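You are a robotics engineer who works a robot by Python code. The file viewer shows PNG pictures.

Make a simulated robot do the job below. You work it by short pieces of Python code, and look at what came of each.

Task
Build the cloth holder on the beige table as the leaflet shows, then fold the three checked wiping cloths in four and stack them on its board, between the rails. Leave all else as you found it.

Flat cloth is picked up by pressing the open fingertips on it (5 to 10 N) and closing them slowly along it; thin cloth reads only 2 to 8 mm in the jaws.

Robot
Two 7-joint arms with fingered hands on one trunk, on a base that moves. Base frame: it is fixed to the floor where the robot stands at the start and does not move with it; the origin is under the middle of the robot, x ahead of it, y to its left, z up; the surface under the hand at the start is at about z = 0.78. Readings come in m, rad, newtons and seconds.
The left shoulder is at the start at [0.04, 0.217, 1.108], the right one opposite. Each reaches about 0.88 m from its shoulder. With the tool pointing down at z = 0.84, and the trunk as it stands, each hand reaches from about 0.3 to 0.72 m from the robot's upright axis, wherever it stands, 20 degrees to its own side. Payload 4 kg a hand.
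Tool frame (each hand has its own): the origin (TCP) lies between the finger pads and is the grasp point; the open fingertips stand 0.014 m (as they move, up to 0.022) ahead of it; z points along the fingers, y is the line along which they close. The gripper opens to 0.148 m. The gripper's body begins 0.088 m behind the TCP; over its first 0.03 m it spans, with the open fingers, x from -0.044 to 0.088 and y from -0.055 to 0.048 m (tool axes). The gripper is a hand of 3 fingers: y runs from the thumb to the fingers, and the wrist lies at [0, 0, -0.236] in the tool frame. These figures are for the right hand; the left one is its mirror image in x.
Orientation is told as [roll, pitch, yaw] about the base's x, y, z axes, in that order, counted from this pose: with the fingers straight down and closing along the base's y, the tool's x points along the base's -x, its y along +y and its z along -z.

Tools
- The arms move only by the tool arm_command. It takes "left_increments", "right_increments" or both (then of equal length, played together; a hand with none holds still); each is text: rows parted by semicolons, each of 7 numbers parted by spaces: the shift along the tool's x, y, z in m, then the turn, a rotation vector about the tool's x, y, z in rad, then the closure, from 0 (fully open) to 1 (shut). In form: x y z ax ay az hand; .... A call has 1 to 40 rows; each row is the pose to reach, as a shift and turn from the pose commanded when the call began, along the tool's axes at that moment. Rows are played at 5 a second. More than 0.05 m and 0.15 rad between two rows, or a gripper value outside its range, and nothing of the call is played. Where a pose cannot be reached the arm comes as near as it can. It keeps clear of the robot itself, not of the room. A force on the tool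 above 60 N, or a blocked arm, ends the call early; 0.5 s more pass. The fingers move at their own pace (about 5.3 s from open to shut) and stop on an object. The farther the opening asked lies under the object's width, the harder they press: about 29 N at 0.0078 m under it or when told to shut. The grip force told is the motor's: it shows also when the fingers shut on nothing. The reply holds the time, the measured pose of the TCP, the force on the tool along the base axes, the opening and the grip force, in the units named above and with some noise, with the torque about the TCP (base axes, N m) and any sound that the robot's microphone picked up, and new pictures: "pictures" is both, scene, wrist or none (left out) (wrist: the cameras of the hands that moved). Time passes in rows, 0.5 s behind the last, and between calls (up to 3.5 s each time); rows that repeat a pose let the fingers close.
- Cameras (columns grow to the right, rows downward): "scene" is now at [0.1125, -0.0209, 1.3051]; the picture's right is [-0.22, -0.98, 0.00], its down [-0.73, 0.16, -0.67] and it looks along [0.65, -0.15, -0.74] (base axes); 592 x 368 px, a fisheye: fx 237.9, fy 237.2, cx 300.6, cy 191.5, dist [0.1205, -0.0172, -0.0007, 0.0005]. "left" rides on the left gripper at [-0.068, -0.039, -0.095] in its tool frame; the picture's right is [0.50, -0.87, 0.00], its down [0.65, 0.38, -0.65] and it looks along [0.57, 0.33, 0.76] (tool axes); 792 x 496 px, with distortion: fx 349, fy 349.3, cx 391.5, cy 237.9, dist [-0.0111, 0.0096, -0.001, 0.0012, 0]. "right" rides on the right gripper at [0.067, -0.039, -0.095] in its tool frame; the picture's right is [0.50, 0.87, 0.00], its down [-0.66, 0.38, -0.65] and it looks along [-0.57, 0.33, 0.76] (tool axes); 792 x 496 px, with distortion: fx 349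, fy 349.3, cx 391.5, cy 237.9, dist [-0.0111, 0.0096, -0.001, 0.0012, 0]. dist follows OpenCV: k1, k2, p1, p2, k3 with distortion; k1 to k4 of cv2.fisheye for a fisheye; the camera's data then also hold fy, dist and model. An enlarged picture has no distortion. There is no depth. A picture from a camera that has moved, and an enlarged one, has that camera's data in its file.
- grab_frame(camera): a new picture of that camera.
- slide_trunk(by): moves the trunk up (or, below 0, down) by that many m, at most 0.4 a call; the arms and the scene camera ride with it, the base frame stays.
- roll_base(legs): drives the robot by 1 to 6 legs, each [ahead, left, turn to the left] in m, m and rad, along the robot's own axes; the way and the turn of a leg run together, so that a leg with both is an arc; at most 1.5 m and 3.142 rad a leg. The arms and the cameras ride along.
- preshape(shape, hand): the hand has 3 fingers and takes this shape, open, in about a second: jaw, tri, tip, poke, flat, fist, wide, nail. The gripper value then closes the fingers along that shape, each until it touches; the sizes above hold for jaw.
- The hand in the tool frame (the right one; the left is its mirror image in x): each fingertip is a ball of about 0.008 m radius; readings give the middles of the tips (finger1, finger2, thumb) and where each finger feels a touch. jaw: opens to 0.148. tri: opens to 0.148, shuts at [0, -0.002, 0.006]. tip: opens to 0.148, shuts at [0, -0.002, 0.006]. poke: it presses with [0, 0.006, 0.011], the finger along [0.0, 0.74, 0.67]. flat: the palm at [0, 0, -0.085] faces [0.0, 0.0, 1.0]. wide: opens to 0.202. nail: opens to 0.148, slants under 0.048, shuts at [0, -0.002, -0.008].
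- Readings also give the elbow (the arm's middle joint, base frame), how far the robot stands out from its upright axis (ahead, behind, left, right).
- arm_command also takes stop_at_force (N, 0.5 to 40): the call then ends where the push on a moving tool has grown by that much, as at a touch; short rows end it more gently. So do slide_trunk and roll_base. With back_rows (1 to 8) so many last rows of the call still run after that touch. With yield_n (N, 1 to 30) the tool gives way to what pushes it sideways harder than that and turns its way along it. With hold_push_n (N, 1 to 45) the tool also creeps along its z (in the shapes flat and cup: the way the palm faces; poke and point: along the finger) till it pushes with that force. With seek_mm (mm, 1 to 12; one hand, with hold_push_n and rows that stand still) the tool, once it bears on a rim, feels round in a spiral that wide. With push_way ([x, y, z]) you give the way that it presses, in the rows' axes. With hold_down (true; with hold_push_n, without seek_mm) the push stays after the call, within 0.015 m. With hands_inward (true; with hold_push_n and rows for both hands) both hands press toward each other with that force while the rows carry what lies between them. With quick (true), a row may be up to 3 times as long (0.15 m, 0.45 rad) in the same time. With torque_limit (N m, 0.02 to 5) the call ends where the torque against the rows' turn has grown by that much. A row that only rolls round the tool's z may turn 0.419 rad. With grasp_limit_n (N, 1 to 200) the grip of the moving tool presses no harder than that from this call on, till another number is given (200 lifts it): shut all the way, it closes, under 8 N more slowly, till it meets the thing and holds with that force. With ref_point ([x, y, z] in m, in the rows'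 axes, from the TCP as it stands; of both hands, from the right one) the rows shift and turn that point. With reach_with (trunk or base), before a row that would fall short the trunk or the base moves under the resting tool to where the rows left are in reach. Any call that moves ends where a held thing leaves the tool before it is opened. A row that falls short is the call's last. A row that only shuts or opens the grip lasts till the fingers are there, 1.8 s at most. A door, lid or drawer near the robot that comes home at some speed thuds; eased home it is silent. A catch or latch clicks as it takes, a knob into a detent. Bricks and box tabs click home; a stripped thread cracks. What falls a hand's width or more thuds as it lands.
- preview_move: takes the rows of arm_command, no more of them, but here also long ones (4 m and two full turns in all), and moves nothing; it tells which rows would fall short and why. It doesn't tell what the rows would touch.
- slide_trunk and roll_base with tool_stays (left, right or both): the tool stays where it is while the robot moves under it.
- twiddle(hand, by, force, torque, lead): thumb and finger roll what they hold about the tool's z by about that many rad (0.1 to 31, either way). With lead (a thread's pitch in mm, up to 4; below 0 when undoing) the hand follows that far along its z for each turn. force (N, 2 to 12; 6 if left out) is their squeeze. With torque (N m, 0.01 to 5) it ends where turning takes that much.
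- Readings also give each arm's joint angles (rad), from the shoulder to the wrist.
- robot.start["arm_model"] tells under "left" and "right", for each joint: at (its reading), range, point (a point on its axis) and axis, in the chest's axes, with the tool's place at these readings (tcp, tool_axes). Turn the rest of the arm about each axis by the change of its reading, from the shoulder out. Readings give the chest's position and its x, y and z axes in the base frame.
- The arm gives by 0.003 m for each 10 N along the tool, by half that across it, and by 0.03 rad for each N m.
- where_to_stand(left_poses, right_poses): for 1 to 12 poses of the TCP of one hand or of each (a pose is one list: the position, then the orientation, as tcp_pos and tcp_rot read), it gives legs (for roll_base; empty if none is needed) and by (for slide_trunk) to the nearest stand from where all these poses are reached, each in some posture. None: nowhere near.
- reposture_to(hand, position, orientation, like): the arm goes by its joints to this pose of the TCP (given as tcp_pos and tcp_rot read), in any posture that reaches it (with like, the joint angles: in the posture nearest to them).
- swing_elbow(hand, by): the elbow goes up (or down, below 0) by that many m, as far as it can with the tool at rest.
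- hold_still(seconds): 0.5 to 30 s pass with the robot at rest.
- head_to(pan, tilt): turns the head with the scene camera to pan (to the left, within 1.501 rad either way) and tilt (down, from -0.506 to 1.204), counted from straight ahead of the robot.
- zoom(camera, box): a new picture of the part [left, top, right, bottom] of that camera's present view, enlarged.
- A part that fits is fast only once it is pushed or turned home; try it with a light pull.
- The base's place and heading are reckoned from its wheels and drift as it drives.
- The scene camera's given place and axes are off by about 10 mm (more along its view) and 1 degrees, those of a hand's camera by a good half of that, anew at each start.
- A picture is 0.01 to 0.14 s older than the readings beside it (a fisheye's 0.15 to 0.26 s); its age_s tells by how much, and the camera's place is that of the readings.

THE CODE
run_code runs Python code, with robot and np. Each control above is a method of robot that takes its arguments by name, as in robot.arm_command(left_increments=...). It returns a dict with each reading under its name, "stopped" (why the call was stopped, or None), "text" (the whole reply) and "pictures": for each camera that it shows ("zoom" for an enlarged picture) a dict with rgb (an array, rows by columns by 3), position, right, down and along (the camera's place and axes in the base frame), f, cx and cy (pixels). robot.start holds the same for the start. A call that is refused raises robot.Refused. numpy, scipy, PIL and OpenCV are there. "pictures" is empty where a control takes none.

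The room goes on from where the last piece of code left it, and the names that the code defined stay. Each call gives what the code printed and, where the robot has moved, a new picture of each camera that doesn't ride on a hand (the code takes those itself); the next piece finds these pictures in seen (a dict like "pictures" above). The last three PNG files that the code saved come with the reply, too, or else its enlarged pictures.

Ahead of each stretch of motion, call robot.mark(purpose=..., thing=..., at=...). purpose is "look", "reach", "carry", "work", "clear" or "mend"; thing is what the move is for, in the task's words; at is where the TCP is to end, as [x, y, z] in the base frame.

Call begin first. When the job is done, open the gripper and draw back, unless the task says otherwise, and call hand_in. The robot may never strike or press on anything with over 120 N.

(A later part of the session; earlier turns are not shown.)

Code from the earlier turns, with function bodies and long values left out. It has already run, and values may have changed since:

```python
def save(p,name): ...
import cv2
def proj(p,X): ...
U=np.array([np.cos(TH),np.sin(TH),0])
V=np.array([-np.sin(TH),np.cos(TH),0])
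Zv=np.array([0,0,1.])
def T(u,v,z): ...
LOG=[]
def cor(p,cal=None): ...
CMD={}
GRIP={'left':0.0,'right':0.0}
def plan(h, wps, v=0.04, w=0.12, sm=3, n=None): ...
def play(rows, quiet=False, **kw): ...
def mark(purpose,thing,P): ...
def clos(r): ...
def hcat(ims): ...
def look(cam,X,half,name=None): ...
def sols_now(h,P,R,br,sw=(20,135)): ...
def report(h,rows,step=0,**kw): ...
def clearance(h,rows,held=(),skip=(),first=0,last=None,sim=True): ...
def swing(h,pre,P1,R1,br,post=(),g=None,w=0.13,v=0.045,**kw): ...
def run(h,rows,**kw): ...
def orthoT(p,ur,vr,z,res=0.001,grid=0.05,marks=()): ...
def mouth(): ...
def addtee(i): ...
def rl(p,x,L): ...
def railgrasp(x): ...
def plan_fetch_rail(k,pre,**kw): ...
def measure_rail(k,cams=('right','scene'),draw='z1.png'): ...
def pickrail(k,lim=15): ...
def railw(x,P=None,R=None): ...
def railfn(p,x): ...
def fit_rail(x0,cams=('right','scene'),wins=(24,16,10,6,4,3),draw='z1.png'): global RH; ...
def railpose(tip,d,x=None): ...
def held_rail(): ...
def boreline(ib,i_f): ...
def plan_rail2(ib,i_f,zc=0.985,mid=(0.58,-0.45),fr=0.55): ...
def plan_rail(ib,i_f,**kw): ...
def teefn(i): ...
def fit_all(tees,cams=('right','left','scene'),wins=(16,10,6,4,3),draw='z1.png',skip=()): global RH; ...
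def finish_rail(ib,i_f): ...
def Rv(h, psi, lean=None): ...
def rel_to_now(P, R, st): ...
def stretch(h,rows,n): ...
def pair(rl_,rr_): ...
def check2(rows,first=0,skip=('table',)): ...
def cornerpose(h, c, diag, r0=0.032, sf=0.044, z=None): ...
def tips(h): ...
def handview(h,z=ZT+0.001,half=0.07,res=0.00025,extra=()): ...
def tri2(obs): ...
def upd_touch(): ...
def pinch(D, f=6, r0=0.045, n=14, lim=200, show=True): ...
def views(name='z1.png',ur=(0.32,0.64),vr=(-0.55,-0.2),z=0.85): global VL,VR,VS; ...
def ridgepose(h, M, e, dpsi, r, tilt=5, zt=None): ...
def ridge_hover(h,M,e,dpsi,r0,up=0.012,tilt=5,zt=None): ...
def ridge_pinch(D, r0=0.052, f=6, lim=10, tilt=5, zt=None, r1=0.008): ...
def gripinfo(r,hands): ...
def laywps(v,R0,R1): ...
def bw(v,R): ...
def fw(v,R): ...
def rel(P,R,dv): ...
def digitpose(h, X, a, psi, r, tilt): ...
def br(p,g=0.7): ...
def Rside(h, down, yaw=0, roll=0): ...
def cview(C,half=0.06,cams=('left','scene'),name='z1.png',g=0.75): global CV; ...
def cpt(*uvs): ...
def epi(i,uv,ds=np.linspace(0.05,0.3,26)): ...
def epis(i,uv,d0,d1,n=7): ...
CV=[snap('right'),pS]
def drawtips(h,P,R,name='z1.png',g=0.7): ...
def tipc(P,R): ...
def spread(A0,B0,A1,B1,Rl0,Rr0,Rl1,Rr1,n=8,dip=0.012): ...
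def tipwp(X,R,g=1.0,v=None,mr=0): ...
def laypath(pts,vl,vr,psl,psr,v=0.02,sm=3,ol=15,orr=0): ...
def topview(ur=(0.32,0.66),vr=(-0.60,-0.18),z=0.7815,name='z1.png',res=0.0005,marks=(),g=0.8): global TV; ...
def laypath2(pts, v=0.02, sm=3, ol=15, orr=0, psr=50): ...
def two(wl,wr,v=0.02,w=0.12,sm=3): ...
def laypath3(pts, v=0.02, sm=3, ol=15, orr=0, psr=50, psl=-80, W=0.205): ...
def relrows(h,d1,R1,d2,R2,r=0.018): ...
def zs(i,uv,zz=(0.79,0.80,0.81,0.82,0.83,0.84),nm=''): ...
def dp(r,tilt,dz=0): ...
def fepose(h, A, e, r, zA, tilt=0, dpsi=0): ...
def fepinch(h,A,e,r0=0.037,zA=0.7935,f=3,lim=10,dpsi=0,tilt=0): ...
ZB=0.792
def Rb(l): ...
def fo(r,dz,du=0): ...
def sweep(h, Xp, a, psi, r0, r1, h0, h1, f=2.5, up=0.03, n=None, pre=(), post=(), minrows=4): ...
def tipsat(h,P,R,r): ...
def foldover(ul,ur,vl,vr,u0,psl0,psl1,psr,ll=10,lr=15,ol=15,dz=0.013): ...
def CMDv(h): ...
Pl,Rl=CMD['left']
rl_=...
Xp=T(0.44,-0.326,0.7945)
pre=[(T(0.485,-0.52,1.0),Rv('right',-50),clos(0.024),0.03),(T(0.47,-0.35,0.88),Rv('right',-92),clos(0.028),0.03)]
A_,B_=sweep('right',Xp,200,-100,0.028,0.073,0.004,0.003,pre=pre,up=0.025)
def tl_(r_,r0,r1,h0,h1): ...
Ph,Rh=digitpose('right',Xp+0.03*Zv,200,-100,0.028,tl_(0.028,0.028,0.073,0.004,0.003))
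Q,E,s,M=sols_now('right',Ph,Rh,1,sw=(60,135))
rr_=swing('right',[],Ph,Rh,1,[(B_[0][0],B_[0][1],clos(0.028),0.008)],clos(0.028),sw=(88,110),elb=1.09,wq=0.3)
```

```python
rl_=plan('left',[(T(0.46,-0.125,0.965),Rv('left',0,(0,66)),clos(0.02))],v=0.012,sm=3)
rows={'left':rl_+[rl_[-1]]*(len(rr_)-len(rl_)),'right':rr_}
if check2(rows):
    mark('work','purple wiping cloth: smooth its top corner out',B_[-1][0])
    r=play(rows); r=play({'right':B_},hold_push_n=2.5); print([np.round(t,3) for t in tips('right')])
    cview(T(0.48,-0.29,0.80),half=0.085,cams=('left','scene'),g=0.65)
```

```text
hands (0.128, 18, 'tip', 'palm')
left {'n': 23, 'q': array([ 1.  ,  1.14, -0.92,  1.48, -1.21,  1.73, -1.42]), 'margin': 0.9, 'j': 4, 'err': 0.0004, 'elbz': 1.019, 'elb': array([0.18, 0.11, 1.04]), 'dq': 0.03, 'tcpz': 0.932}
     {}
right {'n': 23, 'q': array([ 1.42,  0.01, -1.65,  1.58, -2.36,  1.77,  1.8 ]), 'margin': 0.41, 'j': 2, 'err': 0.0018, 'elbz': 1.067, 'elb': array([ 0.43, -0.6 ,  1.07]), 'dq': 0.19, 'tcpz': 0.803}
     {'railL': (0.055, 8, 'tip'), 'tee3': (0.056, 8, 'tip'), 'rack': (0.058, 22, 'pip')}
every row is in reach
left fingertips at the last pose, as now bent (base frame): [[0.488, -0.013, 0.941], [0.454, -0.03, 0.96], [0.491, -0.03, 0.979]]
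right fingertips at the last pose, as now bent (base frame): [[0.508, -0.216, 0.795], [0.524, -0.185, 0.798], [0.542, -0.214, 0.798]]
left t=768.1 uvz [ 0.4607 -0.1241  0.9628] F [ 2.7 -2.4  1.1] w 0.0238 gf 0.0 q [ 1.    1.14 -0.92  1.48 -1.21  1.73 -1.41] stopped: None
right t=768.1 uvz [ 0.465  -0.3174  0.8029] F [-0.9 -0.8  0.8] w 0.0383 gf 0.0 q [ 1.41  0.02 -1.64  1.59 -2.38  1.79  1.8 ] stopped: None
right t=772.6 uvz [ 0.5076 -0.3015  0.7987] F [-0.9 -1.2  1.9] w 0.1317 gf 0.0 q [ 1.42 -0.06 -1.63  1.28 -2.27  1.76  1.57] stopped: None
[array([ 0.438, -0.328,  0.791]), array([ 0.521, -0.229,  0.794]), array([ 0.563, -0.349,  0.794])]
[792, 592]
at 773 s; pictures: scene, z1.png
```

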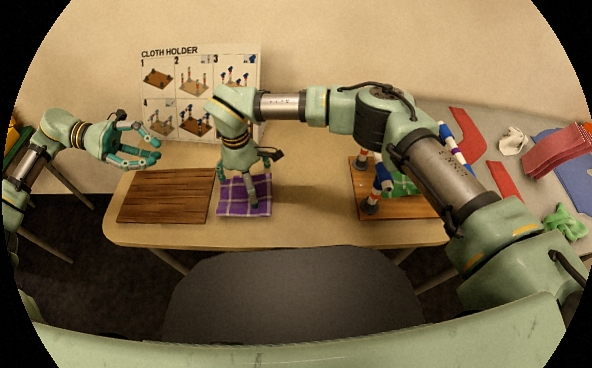

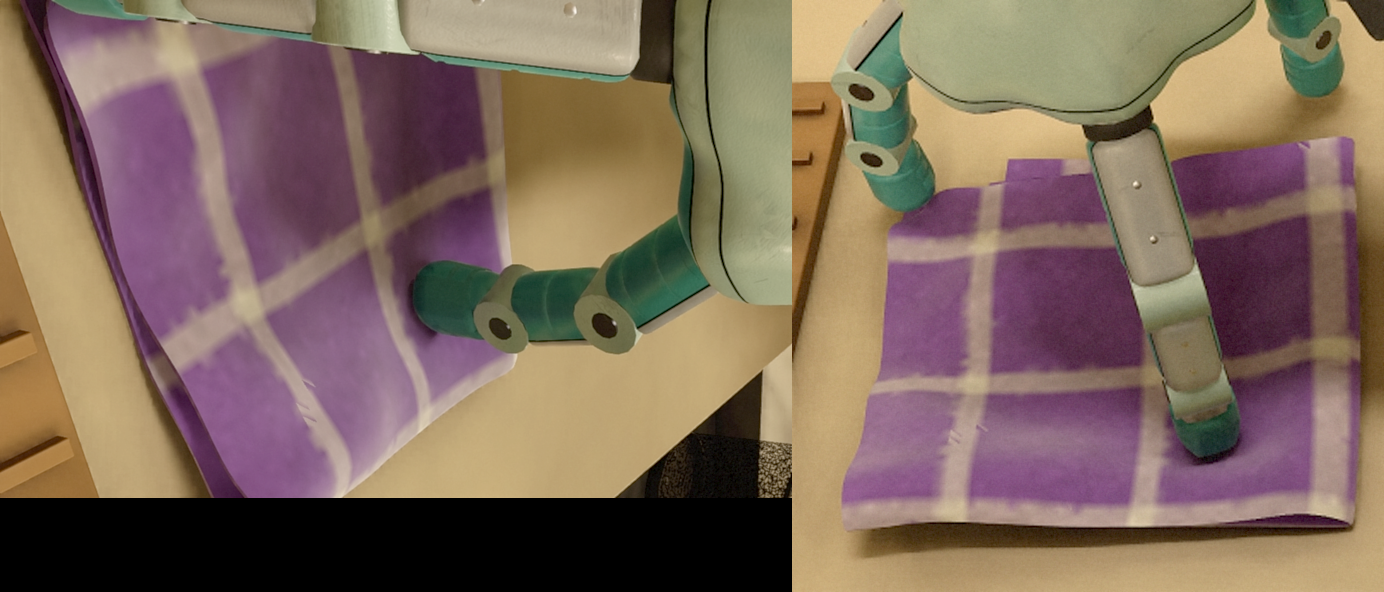

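```python
Pr,Rr=CMD['right']; A_=(0.474,-0.326); e_=-87
Ph,Rh=fepose('right',A_,e_,0.037,0.822)
rr_=plan('right',[(Pr+0.025*Zv,Rr,clos(0.07),0.012),(Ph+0.006*Zv+0.015*V,Rv('right',-92),clos(0.045),0.02,8),(Ph,Rh,clos(0.037),0.02,3)],v=0.02,w=0.11,sm=3); print(report('right',rr_),clearance('right',rr_))
mark('reach','purple wiping cloth: folded edge',Ph-0.03*Zv)
r=run('right',rr_)
topview(name='z2.png',ur=(0.38,0.60),vr=(-0.43,-0.20),z=0.793,res=0.0003); save(handview('right',z=0.793,half=0.085),'z1.png')
```

```text
{'n': 17, 'q': array([ 1.49,  0.12, -1.64,  1.6 , -2.22,  1.8 ,  1.46]), 'margin': 0.34, 'j': 2, 'err': 0.0003, 'elbz': 1.067, 'elb': array([ 0.44, -0.64,  1.09]), 'dq': 0.03, 'tcpz': 0.799} {'table': (0.003, 0, 'tip'), 'rack': (0.015, 0, 'dip')}
right t=776.3 uvz [ 0.4761 -0.3629  0.8279] F [-0.4 -0.8  0.3] w 0.0571 gf 0.1 q [ 1.49  0.12 -1.64  1.6  -2.22  1.8   1.47] stopped: None
elbow [ 0.437 -0.641  1.091]
at 776 s; pictures: scene, z2.png, z1.png
```

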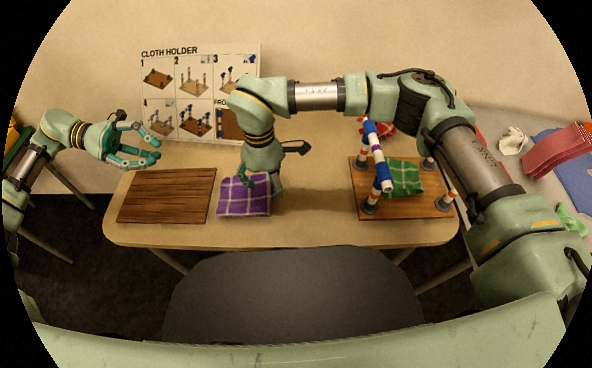

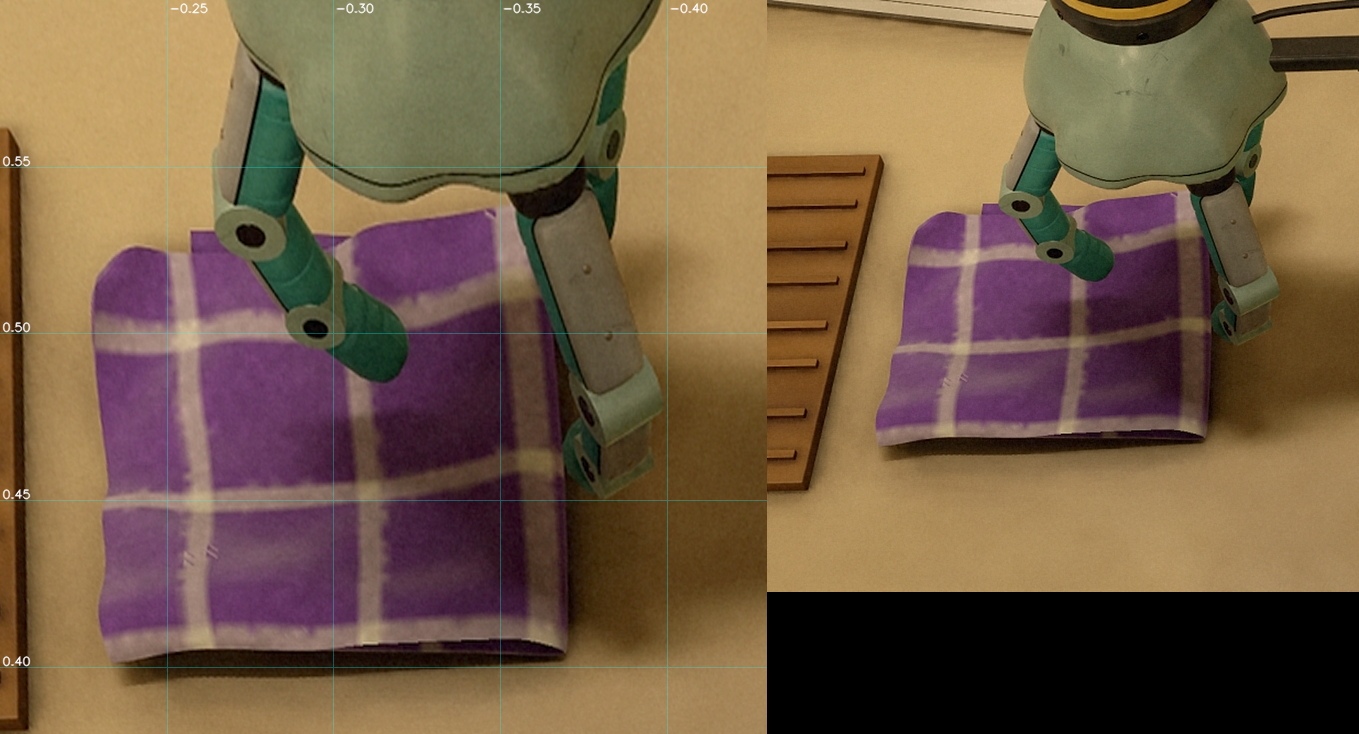

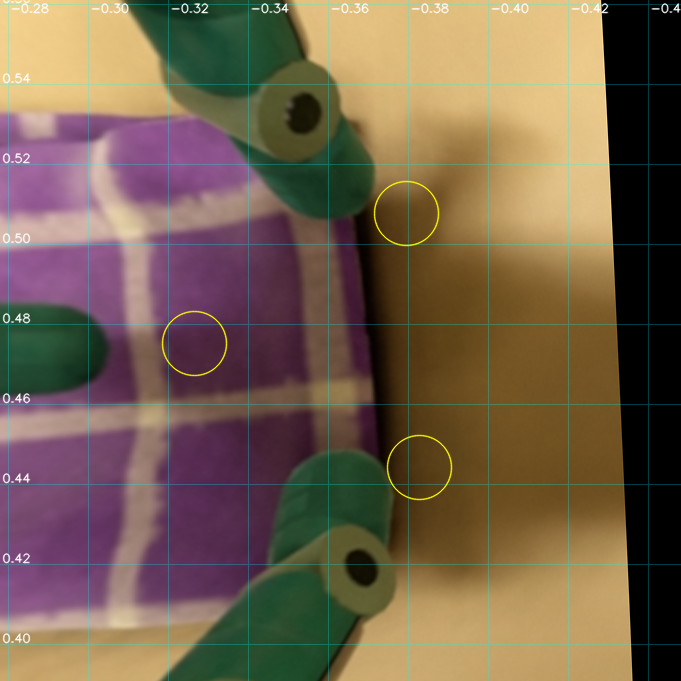

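```python
A_=(0.466,-0.331); e_=-86
r=fepinch('right',A_,e_)
cview(T(0.468,-0.32,0.80),half=0.08,cams=('right','scene'),g=0.7)
```

```text
[-0.4 -1.1  0.1] [array([ 0.439, -0.39 ,  0.793]), array([ 0.465, -0.331,  0.793]), array([ 0.503, -0.385,  0.794])]
right t=781.3 uvz [ 0.4669 -0.3445  0.7965] F [-0.9 -1.7  4.6] w 0.0165 gf 10.3 q [ 1.44  0.06 -1.67  1.56 -2.26  1.76  1.49] stopped: None
right [[0.008, 0.0035, 0.0028], [-0.0093, 0.0041, 0.0034], [0.0002, -0.0128, 0.004]] gaps f1-f2 0.0173 f1-th 0.0181 f2-th 0.0194 None
[array([ 0.46 , -0.35 ,  0.794]), array([ 0.467, -0.334,  0.793]), array([ 0.478, -0.35 ,  0.793])]
[792, 592]
at 781 s; pictures: scene, z1.png
```

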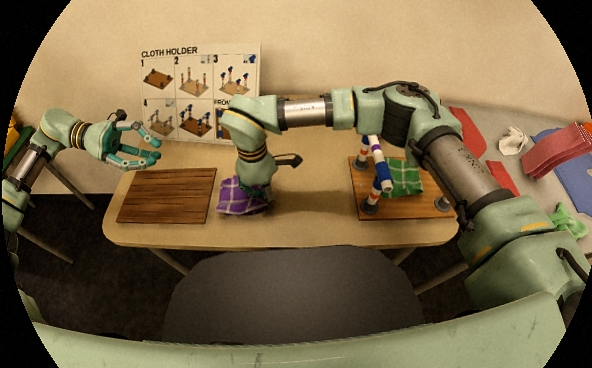

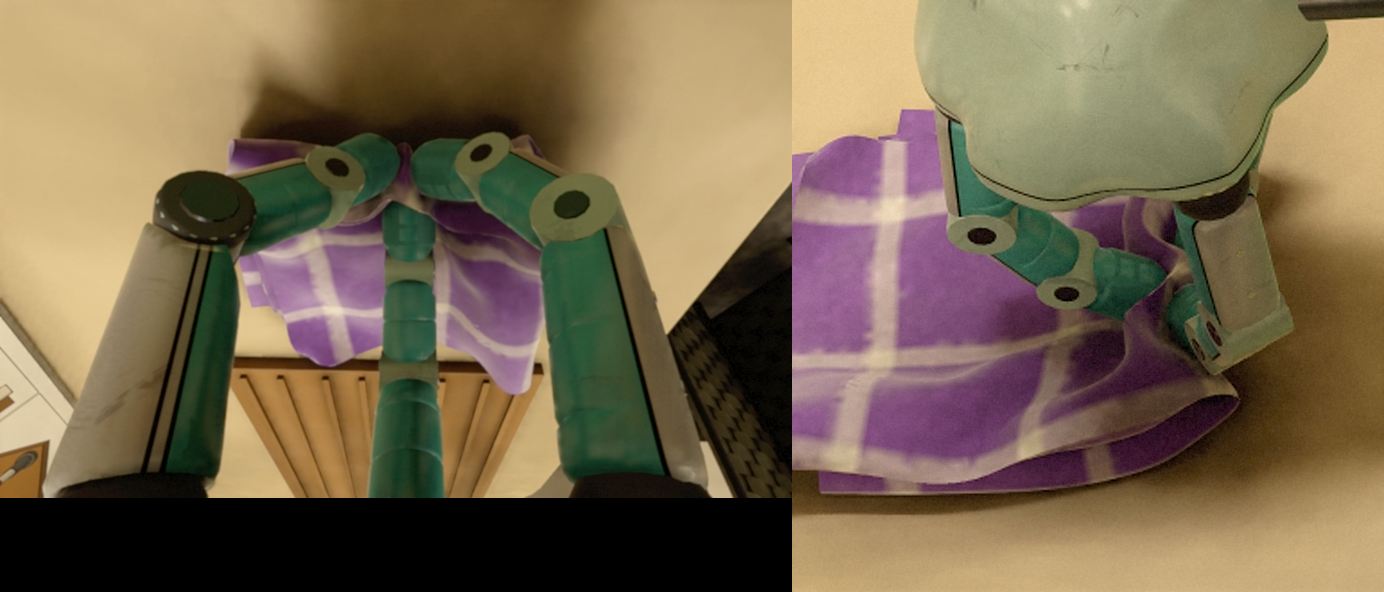

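```python
Pr,Rr=CMD['right']; VB=-0.714
def Rb2(l): return Rv('right',-180,(l,0))
wr=[(Pr+0.03*Zv+0.003*V,Rr,1.0,0.01),(T(0.48,-0.35,0.93),Rv('right',-100),1.0,0.018),(T(0.52,-0.46,1.07),Rv('right',-130,(-6,0)),1.0,0.024),tipwp(T(0.575,-0.62,1.095),Rv('right',-165,(-15,0)),1.0),tipwp(T(0.605,VB,1.07),Rb2(-20),1.0),tipwp(T(0.615,VB,0.955),Rb2(-22),1.0,0.018)]
rr_=plan('right',wr,v=0.024,w=0.11,sm=3); print(report('right',rr_),clearance('right',rr_))
wlay=[tipwp(T(u,VB,ZB+h_),Rb2(l),1.0,0.011) for u,h_,l in ((0.613,0.122,-22),(0.585,0.102,-22),(0.548,0.082,-20),(0.508,0.06,-14),(0.48,0.042,-6),(0.465,0.034,-3))]
rr2=plan('right',wr+wlay,v=0.024,w=0.11,sm=3); print(report('right',rr2),clearance('right',rr2))
```

```text
{'n': 38, 'q': array([ 1.56,  0.94, -1.37,  1.78, -2.42,  1.84,  2.4 ]), 'margin': 0.45, 'j': 5, 'err': 0.0011, 'elbz': 1.071, 'elb': array([ 0.33, -0.91,  1.13]), 'dq': 0.05, 'tcpz': 0.797} {'table': (0.002, 0, 'tip')}
{'n': 57, 'q': array([ 1.32,  1.07, -1.43,  2.08, -2.35,  1.85,  2.57]), 'margin': 0.38, 'j': 5, 'err': 0.0011, 'elbz': 1.071, 'elb': array([ 0.29, -0.94,  1.08]), 'dq': 0.05, 'tcpz': 0.797} {'table': (0.002, 0, 'tip'), 'board': (0.024, 56, 'tip'), 'post3': (0.029, 56, 'pip'), 'tee2': (0.03, 42, 'pip'), 'railL': (0.031, 44, 'pip'), 'tee0': (0.034, 41, 'pip'), 'tee3': (0.035, 55, 'palm'), 'post1': (0.036, 55, 'pip'), 'railR': (0.038, 43, 'pip'), 'tee1': (0.042, 56, 'palm'), 'post2': (0.045, 41, 'pip'), 'post0': (0.049, 41, 'pip')}
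at 781 s; pictures: none, as the robot has not moved
```

```python
mark('carry','purple wiping cloth to the holder',T(0.465,VB,0.83))
r=run('right',rr_); gripinfo(r,['right'])
cview(T(0.59,VB,0.87),half=0.13,cams=('right','scene'),g=0.7)
```

```text
right t=789.6 uvz [ 0.6134 -0.7145  0.9593] F [-1.  -0.9  0.8] w 0.0139 gf 9.7 q [ 1.58  0.94 -1.39  1.78 -2.4   1.82  2.41] stopped: None
elbow [ 0.33  -0.913  1.13 ]
right [[0.008, 0.0035, 0.0028], [-0.0096, 0.0045, 0.0041], [0.0002, -0.0119, 0.0034]] gaps f1-f2 0.0177 f1-th 0.0173 f2-th 0.0191 None
[792, 592]
at 790 s; pictures: scene, z1.png
```

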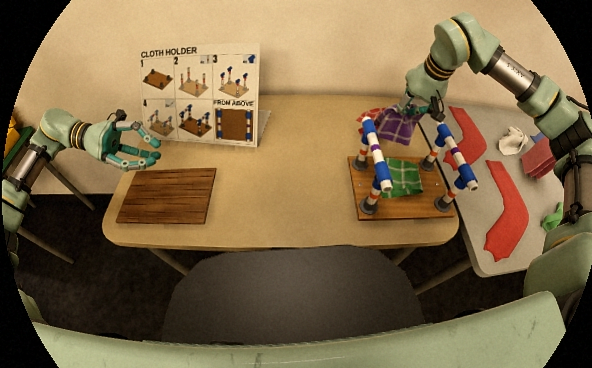

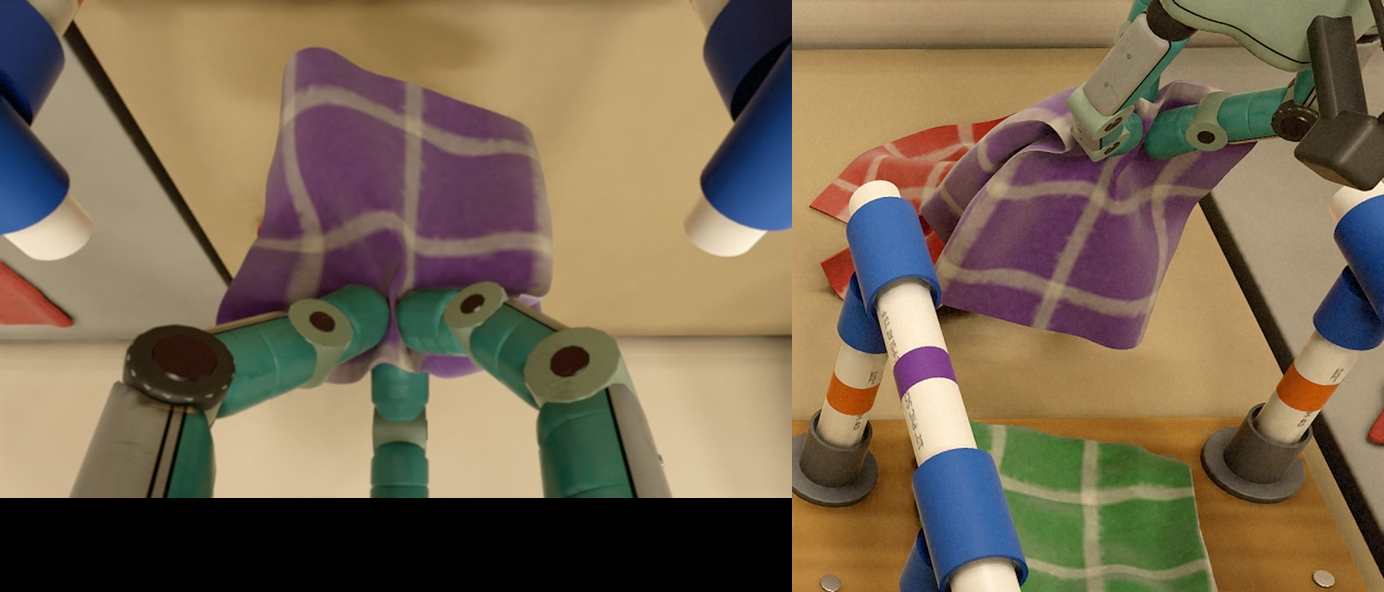

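```python
print(cpt((310,47),(1125,348)),cpt((413,84),(1038,326)),cpt((415,117),(1053,291)))
```

```text
(array([ 0.5981, -0.7474,  0.8456]), array([0.0001, 0.0001])) (array([ 0.6119, -0.7093,  0.8465]), array([0.0001, 0.0001])) (array([ 0.6105, -0.7084,  0.869 ]), array([0.0006, 0.0006]))
at 790 s; pictures: none, as the robot has not moved
```

```python
wlay=[tipwp(T(u,VB,z),Rb2(l),1.0,0.011) for u,z,l in ((0.58,0.924,-22),(0.535,0.903,-21),(0.497,0.876,-16),(0.472,0.846,-8),(0.463,0.826,-3))]
rr_=plan('right',wlay,sm=3); print(report('right',rr_),clearance('right',rr_))
r=run('right',rr_); gripinfo(r,['right'])
cview(T(0.50,VB,0.81),half=0.11,cams=('right','scene'),g=0.7)
```

```text
{'n': 22, 'q': array([ 1.35,  1.07, -1.46,  2.08, -2.33,  1.83,  2.59]), 'margin': 0.34, 'j': 4, 'err': 0.0005, 'elbz': 1.081, 'elb': array([ 0.29, -0.94,  1.08]), 'dq': 0.04, 'tcpz': 0.832} {'board': (0.024, 21, 'tip'), 'tee3': (0.027, 14, 'pip'), 'post3': (0.029, 21, 'pip'), 'railL': (0.031, 13, 'pip'), 'tee1': (0.034, 14, 'pip'), 'post1': (0.036, 18, 'pip'), 'table': (0.037, 21, 'tip'), 'railR': (0.038, 12, 'pip'), 'tee2': (0.043, 5, 'pip'), 'tee0': (0.048, 5, 'pip')}
right t=795.0 uvz [ 0.464  -0.7141  0.8305] F [-0.7 -0.8  0.7] w 0.0139 gf 9.8 q [ 1.32  1.07 -1.44  2.08 -2.35  1.85  2.58] stopped: None
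elbow [ 0.288 -0.944  1.076]
right [[0.008, 0.0035, 0.0028], [-0.0082, 0.0052, 0.0041], [0.0002, -0.0119, 0.0034]] gaps f1-f2 0.0163 f1-th 0.0173 f2-th 0.0191 None
[792, 592]
at 795 s; pictures: scene, z1.png
```

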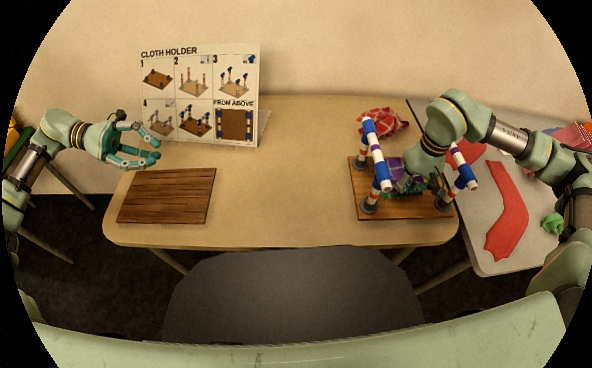

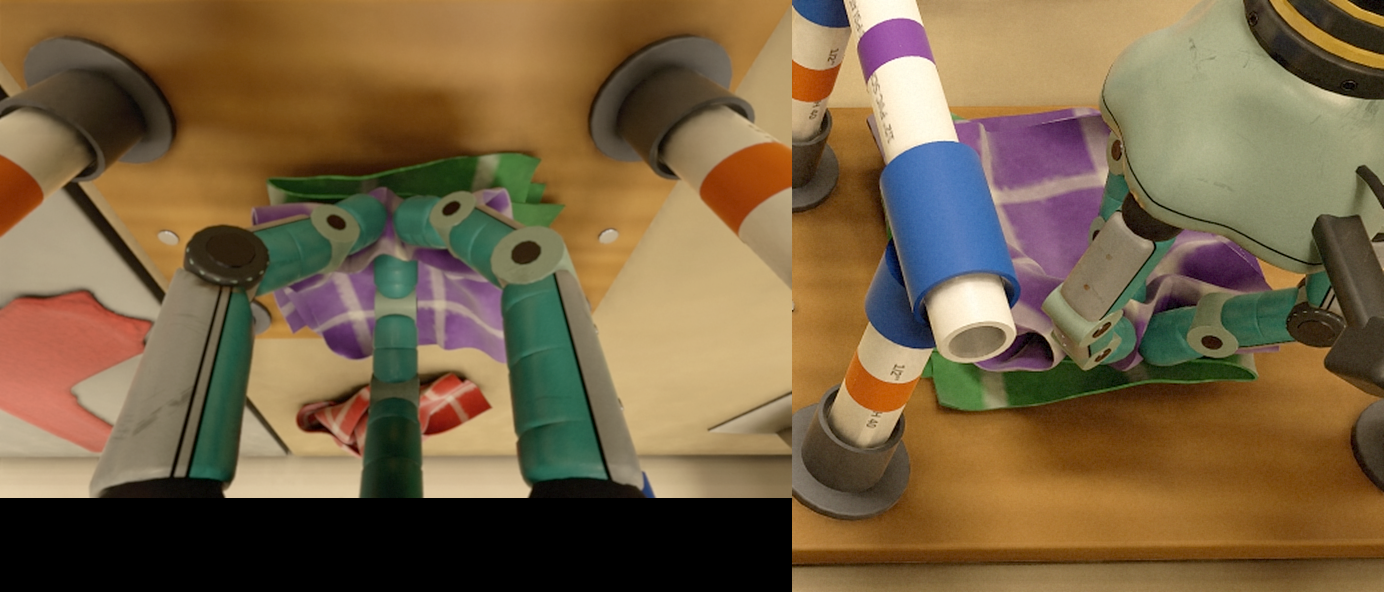

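```python
tA=tips('right')[1]; print(np.round(tA,3)); GRIP['right']=clos(0.014)
def fo(r,dz,du=0): P,R=fepose('right',(tA[0]+du,VB),180,r,tA[2]+dz,0,dpsi=-360); return (P,R,clos(r))
rr_=plan('right',[fo(0.018,-0.004)+(0.01,2),fo(0.028,-0.006,-0.003)+(0.01,4),fo(0.028,0.008,-0.012)+(0.006,),fo(0.02,0.04,0.02)+(0.014,)],sm=2); print(clearance('right',rr_))
mark('clear','purple wiping cloth',rr_[-1][0])
r=run('right',rr_)
cview(T(0.50,VB,0.81),half=0.10,cams=('right','scene'),g=0.7)
```

```text
[ 0.474 -0.714  0.827]
{'board': (0.019, 6, 'tip'), 'tee3': (0.024, 14, 'pip'), 'post3': (0.026, 11, 'pip'), 'railL': (0.029, 14, 'pip'), 'tee1': (0.031, 13, 'pip'), 'table': (0.032, 6, 'tip'), 'post1': (0.034, 11, 'pip'), 'railR': (0.036, 13, 'pip')}
right t=798.5 uvz [ 0.475  -0.7141  0.8708] F [-0.9 -0.8  0.5] w 0.0244 gf 0.1 q [ 1.43  1.03 -1.42  2.   -2.28  1.98  2.47] stopped: None
elbow [ 0.301 -0.937  1.096]
[792, 592]
at 799 s; pictures: scene, z1.png
```

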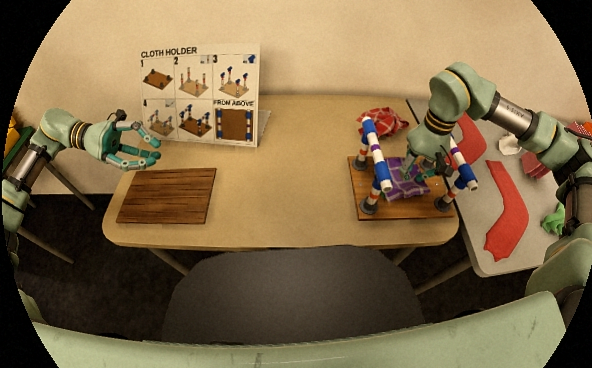

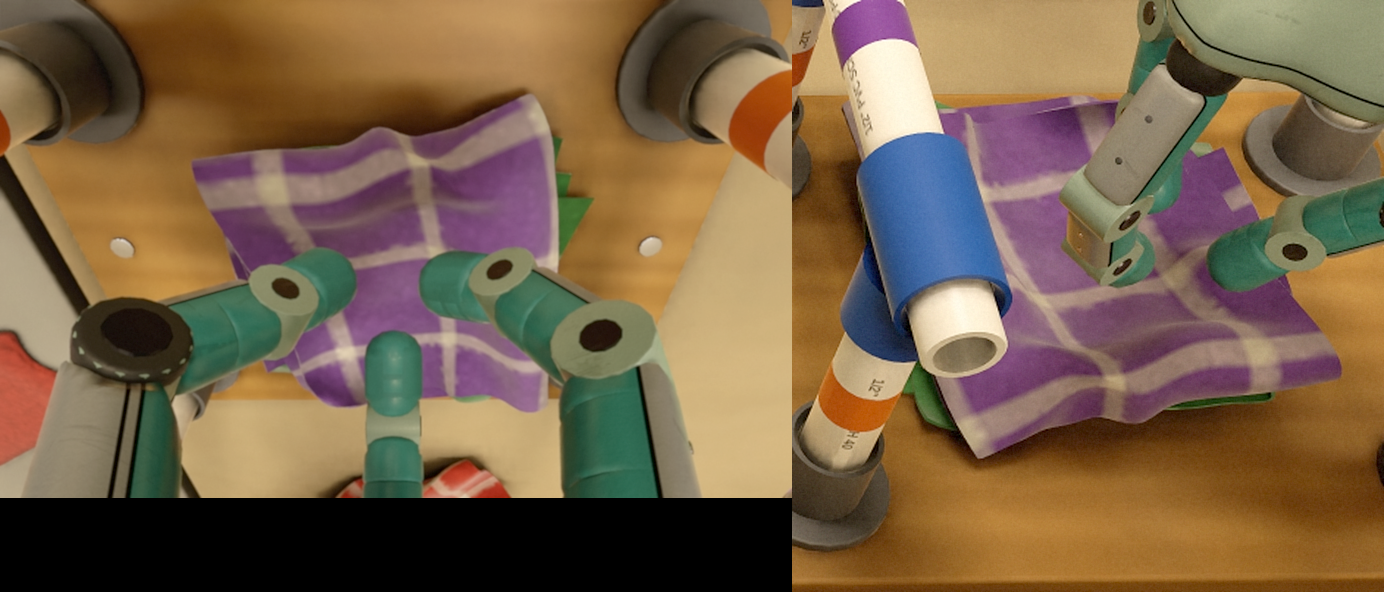

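```python
a=look('scene',[T(u,v,0.79) for u in (0.66,0.88) for v in (-0.61,-0.84)],0)
im=orthoT(a,(0.64,0.90),(-0.86,-0.59),0.785,res=0.0004)
save(hcat([(255*(im/255.)**0.7).astype(np.uint8),cv2.resize(br(a,0.7)[100:480,30:570],None,fx=1.6,fy=1.6,interpolation=cv2.INTER_CUBIC)]),'z1.png')
# an earlier right-camera view of the red heap
c=[p for p in LOG if p['cam']=='right' and abs(p['st']['clock']-728)<1.5]; print([(p['id'],p['rgb'].shape) for p in c])
im2=orthoT(c[0],(0.64,0.90),(-0.86,-0.59),0.785,res=0.0004); save(im2,'z2.png')
```

```text
[(440, (496, 792, 3))]
at 799 s; pictures: z1.png, z2.png
```

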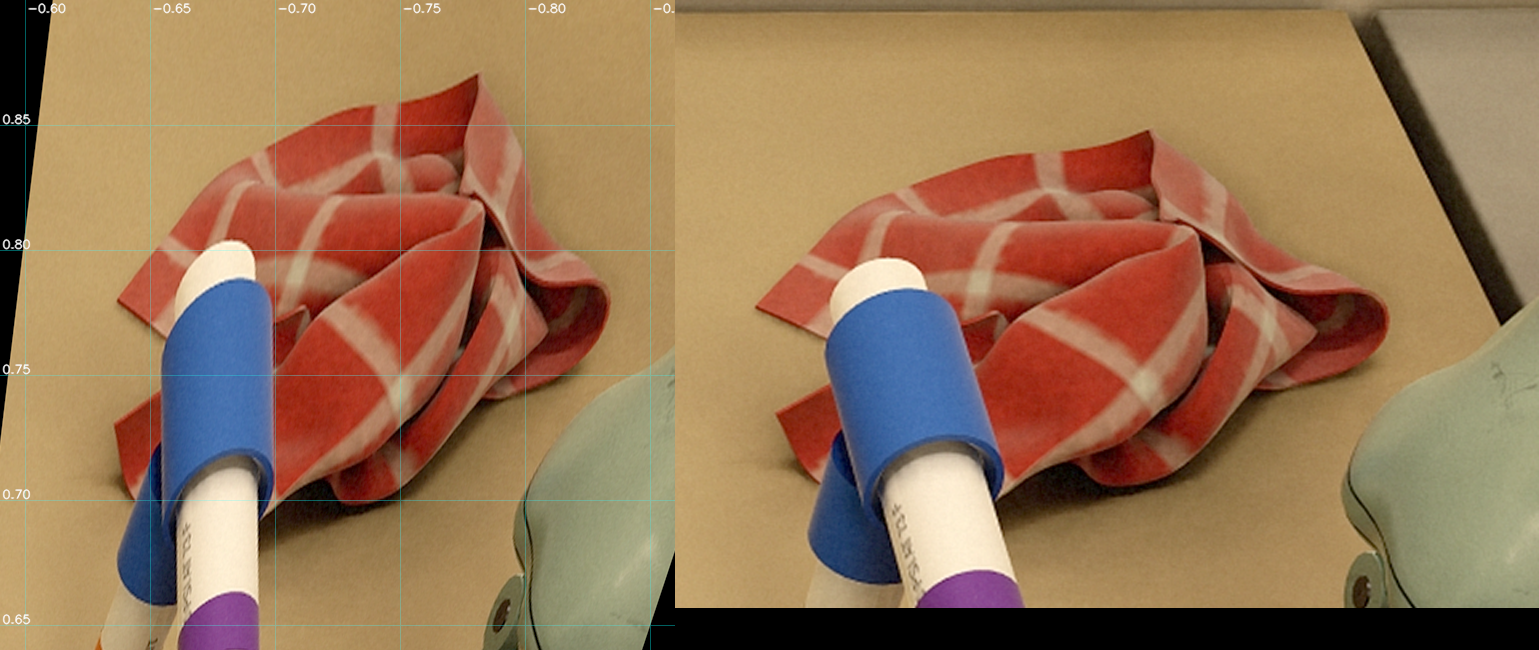

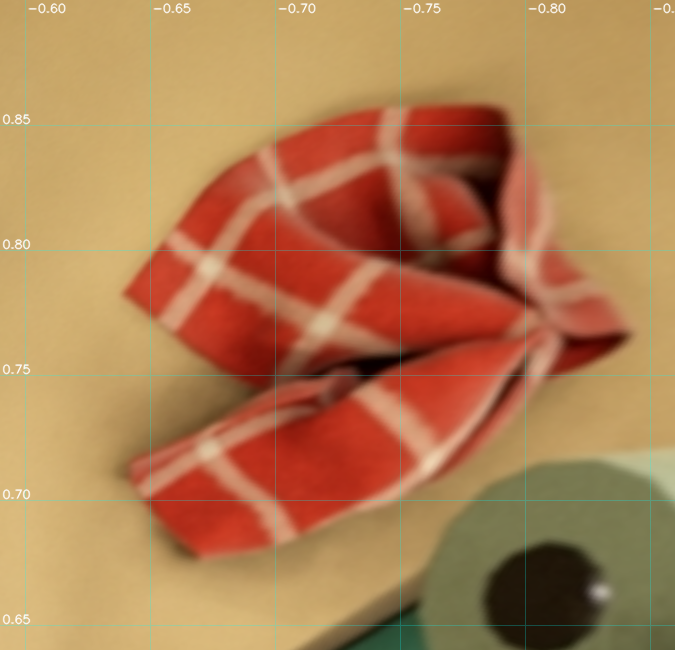

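```python
Pr,Rr=CMD['right']
wr=[(T(0.49,-0.716,0.93),Rv('right',-170),clos(0.02),0.02),(T(0.56,-0.716,0.975),Rv('right',-120,(-4,0)),clos(0.02)),(T(0.65,-0.705,0.97),Rv('right',-70,(-10,0)),clos(0.022)),(T(0.695,-0.68,0.885),Rv('right',-30,(-10,0)),clos(0.026))]
rr_=plan('right',wr,v=0.022,w=0.125,sm=3); print(report('right',rr_),clearance('right',rr_))
print(clearance('right',plan('right',wr+[(T(0.695,-0.66,0.80),Rv('right',-30,(-10,0)),clos(0.03))],v=0.022,w=0.125),first=len(rr_)))
```

```text
{'n': 26, 'q': array([ 1.64,  0.58, -1.75,  1.11, -2.03,  1.58, -0.4 ]), 'margin': 0.51, 'j': 4, 'err': 0.0013, 'elbz': 1.097, 'elb': array([ 0.4 , -0.81,  1.14]), 'dq': 0.14, 'tcpz': 0.874} {'tee3': (0.024, 0, 'pip'), 'railL': (0.025, 23, 'pip'), 'tee1': (0.03, 1, 'pip'), 'post3': (0.032, 0, 'pip'), 'railR': (0.035, 1, 'pip'), 'tee2': (0.036, 23, 'pip'), 'post1': (0.038, 0, 'pip'), 'heaps': (0.046, 25, 'tip'), 'post2': (0.055, 25, 'pip'), 'tee0': (0.058, 8, 'dip')}
{'heaps': (-0.029, 29, 'tip'), 'table': (0.001, 29, 'tip'), 'railL': (0.022, 29, 'palm'), 'tee2': (0.035, 28, 'palm'), 'post2': (0.043, 28, 'pip'), 'board': (0.044, 29, 'pip')}
at 799 s; pictures: none, as the robot has not moved
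```

```python
wr[-1]=(T(0.705,-0.685,0.885),Rv('right',-30,(-10,0)),clos(0.026)); wr[-2]=(T(0.66,-0.71,0.97),Rv('right',-70,(-10,0)),clos(0.022))
rr_=plan('right',wr,v=0.022,w=0.125,sm=3); print(clearance('right',rr_))
mark('reach','red wiping cloth: a corner',T(0.70,-0.66,0.80))
r=run('right',rr_)
cview(T(0.705,-0.675,0.795),half=0.06,cams=('right','scene'),g=0.7)
save(br(look('scene',[T(u,v,0.80) for u in (0.41,0.61) for v in (-0.6,-0.83)],0),0.7),'z2.png')
```

```text
{'tee3': (0.024, 0, 'pip'), 'railL': (0.029, 0, 'pip'), 'tee1': (0.03, 1, 'pip'), 'post3': (0.032, 0, 'pip'), 'railR': (0.035, 1, 'pip'), 'post1': (0.038, 0, 'pip'), 'heaps': (0.046, 25, 'tip'), 'tee2': (0.047, 22, 'pip'), 'tee0': (0.058, 8, 'dip')}
right t=804.1 uvz [ 0.7062 -0.684   0.8838] F [-1.2 -0.7  1.3] w 0.035 gf 0.0 q [ 1.64  0.56 -1.74  1.04 -2.02  1.59 -0.44] stopped: None
elbow [ 0.406 -0.801  1.139]
[792, 592]
at 804 s; pictures: scene, z1.png, z2.png
```

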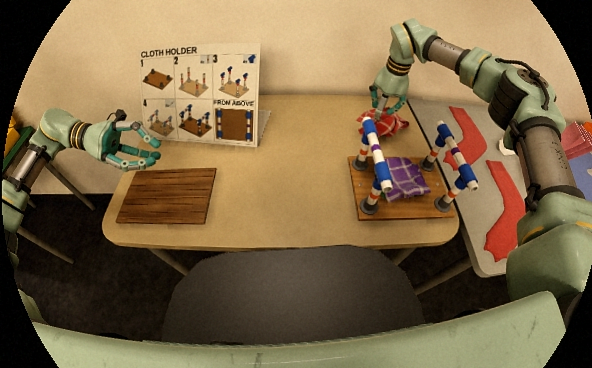

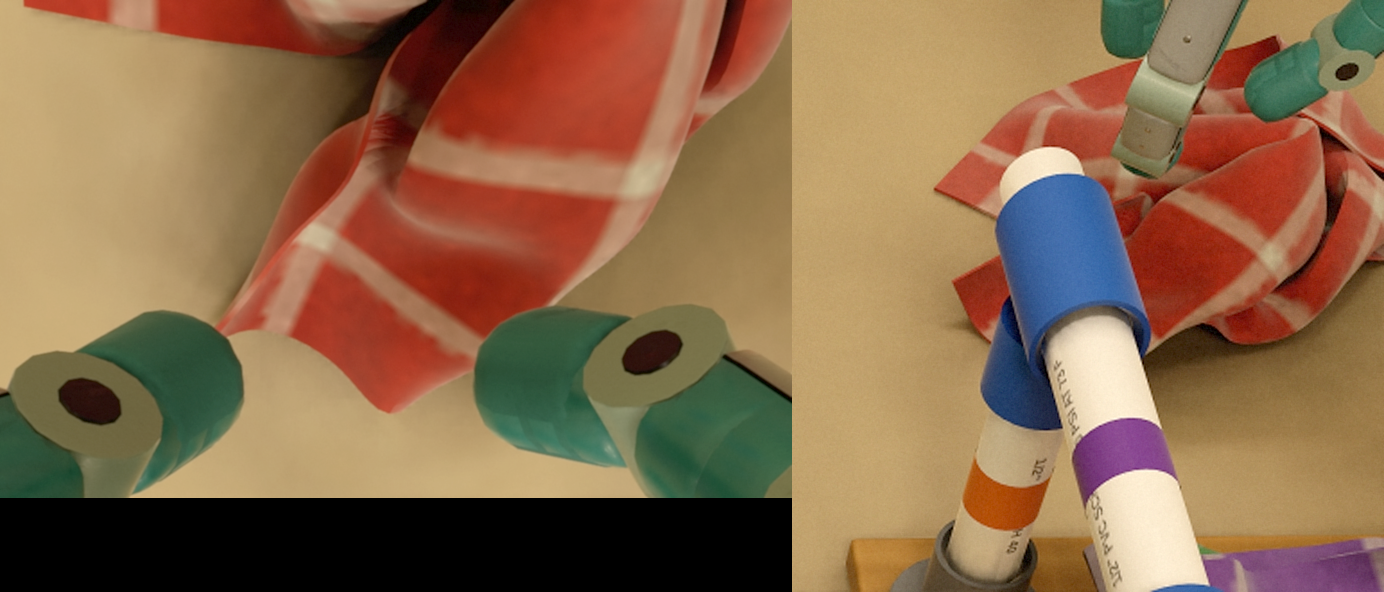

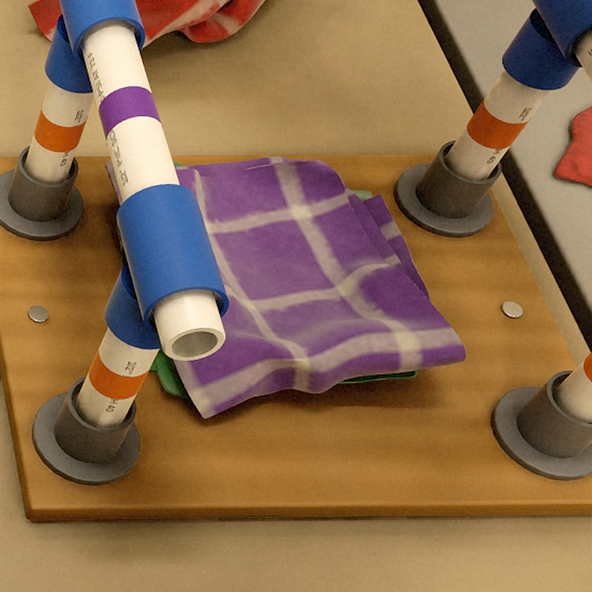

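```python
print('corner',cpt((218,332),(952,282)))
zs(1,(952,282),nm='corner'); zs(1,(1003,255),nm='edge')
for nm,uv in (('cross',(315,238)),('stripe end',(278,332)),('lowtip',(390,412)),('e2',(365,150)),('e3',(385,65))): zs(0,uv,zz=(0.785,0.795,0.805,0.815,0.825),nm=nm)
p440=LOG[440]; X=[T(u,v,0.79) for u in (0.66,0.78) for v in (-0.62,-0.76)]; q=proj(cor(p440),np.array(X)); lo=q.min(0).astype(int)-15; hi=q.max(0).astype(int)+15; print(lo,hi)
save(cv2.resize(p440['rgb'][lo[1]:hi[1],lo[0]:hi[0]],None,fx=6,fy=6,interpolation=cv2.INTER_CUBIC),'z1.png')
print([(p['id'],p['cam'],round(p['st']['clock']),p['rgb'].shape) for p in LOG if p['cam']!='scene' and p['st']['clock']>540 and p['rgb'].shape[:2]==(496,792)])
```

```text
corner (array([ 0.7129, -0.6349,  0.7958]), array([0.005, 0.005]))
corner [0.724, -0.634, 0.79]->[168, 284]  [0.712, -0.63, 0.8]->[173, 355]  [0.7, -0.626, 0.81]->[178, 428]  [0.688, -0.622, 0.82]->[184, 502]  [0.677, -0.618, 0.83]->[189, 577]  [0.665, -0.614, 0.84]->[195, 654]  
edge [0.738, -0.653, 0.79]->[204, 183]  [0.726, -0.649, 0.8]->[209, 260]  [0.714, -0.645, 0.81]->[214, 337]  [0.701, -0.641, 0.82]->[220, 416]  [0.689, -0.636, 0.83]->[225, 497]  [0.677, -0.632, 0.84]->[231, 579]  
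cross [0.716, -0.666, 0.785]->[1047, 308]  [0.718, -0.669, 0.795]->[1062, 281]  [0.72, -0.672, 0.805]->[1077, 254]  [0.722, -0.675, 0.815]->[1093, 226]  [0.724, -0.678, 0.825]->[1110, 197]  
stripe end [0.702, -0.647, 0.785]->[998, 337]  [0.704, -0.651, 0.795]->[1015, 309]  [0.707, -0.655, 0.805]->[1033, 280]  [0.71, -0.659, 0.815]->[1051, 250]  [0.712, -0.663, 0.825]->[1069, 220]  
lowtip [0.672, -0.659, 0.785]->[1050, 397]  [0.676, -0.663, 0.795]->[1065, 366]  [0.681, -0.666, 0.805]->[1081, 334]  [0.685, -0.67, 0.815]->[1097, 302]  [0.689, -0.673, 0.825]->[1114, 269]  
e2 [0.727, -0.685, 0.785]->[1096, 287]  [0.728, -0.687, 0.795]->[1109, 261]  [0.73, -0.689, 0.805]->[1122, 235]  [0.731, -0.692, 0.815]->[1136, 208]  [0.733, -0.694, 0.825]->[1150, 181]  
e3 [0.739, -0.697, 0.785]->[1123, 264]  [0.739, -0.698, 0.795]->[1135, 239]  [0.74, -0.7, 0.805]->[1147, 214]  [0.741, -0.702, 0.815]->[1160, 188]  [0.742, -0.703, 0.825]->[1173, 162]  
[457  83] [601 247]
[(338, 'left', 559, (496, 792, 3)), (339, 'right', 559, (496, 792, 3)), (342, 'left', 570, (496, 792, 3)), (343, 'right', 570, (496, 792, 3)), (353, 'left', 574, (496, 792, 3)), (354, 'right', 574, (496, 792, 3)), (356, 'left', 577, (496, 792, 3)), (357, 'right', 577, (496, 792, 3)), (360, 'left', 584, (496, 792, 3)), (361, 'right', 584, (496, 792, 3)), (363, 'left', 588, (496, 792, 3)), (364, 'right', 588, (496, 792, 3)), (366, 'left', 597, (496, 792, 3)), (371, 'left', 606, (496, 792, 3)), (374, 'left', 609, (496, 792, 3)), (376, 'left', 612, (496, 792, 3)), (395, 'right', 645, (496, 792, 3)), (408, 'right', 669, (496, 792, 3)), (419, 'left', 699, (496, 792, 3)), (420, 'right', 699, (496, 792, 3)), (432, 'left', 723, (496, 792, 3)), (433, 'right', 723, (496, 792, 3)), (439, 'left', 728, (496, 792, 3)), (440, 'right',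 728, (496, 792, 3)), (443, 'left', 733, (496, 792, 3)), (444, 'right', 733, (496, 792, 3)), (446, 'left', 738, (496, 792, 3)), (447, 'right', 738, (496, 792, 3)), (449, 'left', 747, (496, 792, 3)), (454, 'left', 758, (496, 792, 3)), (461, 'right', 776, (496, 792, 3))]
at 804 s; pictures: z1.png
```

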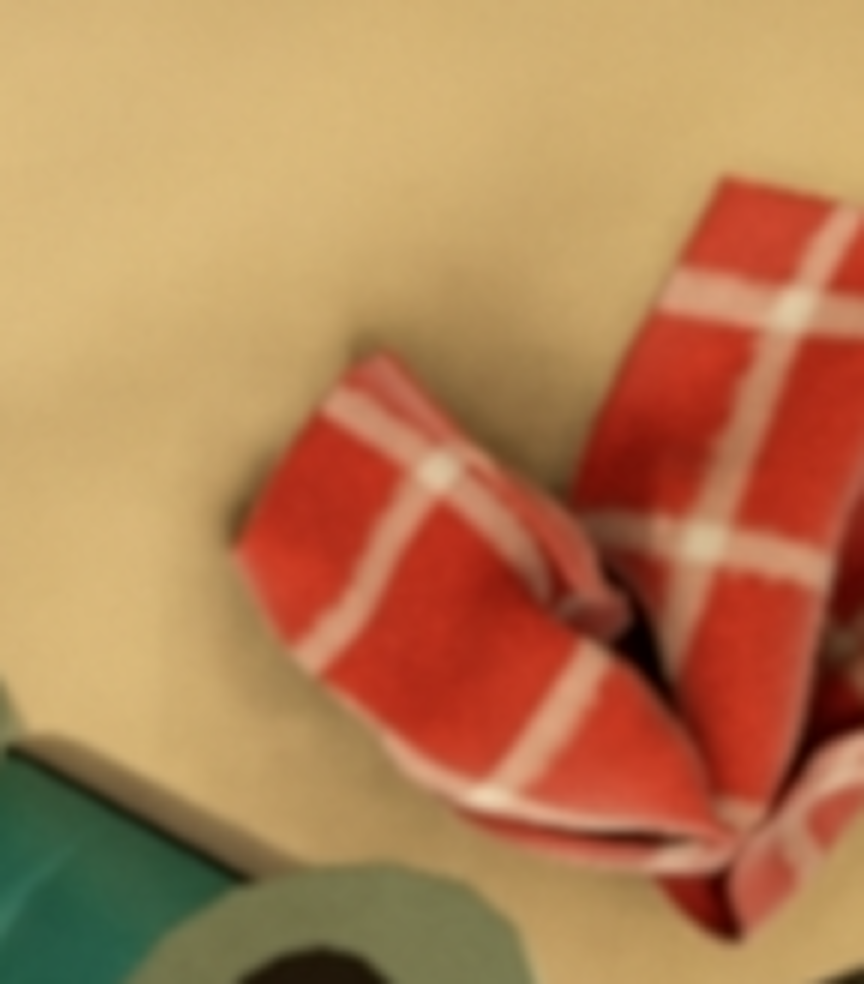

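```python
o=lambda x,y:(457+(x+0.5)/6-0.5,83+(y+0.5)/6-0.5)
for nm,a_,b_ in (('lowtip',(237,545),(390,412)),('stripe end',(330,402),(278,332)),('cross',(437,472),(315,238)),('side',(310,668),(478,350)),('ridge tip',(380,350),(205,345)),('cross2',(490,800),(640,182)),('s2 end',(598,650),(410,153))):
    print(nm,tri2([(p440,o(*a_)),(CV[0],b_)]))
print(tri2([(p440,o(380,350)),(CV[1],(952-792,282))]))
b=look('right',[T(0.70,-0.655,0.795)+0.04*x for x in (U,-U,V,-V,Zv,-Zv)],0); c=look('scene',[T(0.70,-0.645,0.795)+0.035*x for x in (U,-U,V,-V,Zv,-Zv)],0); save(hcat([br(b,0.7),br(c,0.7)]),'z1.png')
```

```text
lowtip (array([ 0.6761, -0.6626,  0.7943]), array([0.0001, 0.0001]))
stripe end (array([ 0.7023, -0.647 ,  0.7857]), array([0.0005, 0.0005]))
cross (array([ 0.7176, -0.6683,  0.7923]), array([0., 0.]))
side (array([ 0.6824, -0.69  ,  0.8041]), array([0.002, 0.002]))
ridge tip (array([ 0.7104, -0.635 ,  0.7958]), array([0.0008, 0.0008]))
cross2 (array([ 0.7048, -0.7309,  0.8195]), array([0., 0.]))
s2 end (array([ 0.729 , -0.6999,  0.8253]), array([0.0003, 0.0003]))
(array([ 0.7085, -0.629 ,  0.8035]), array([0.0007, 0.0007]))
at 804 s; pictures: z1.png
```

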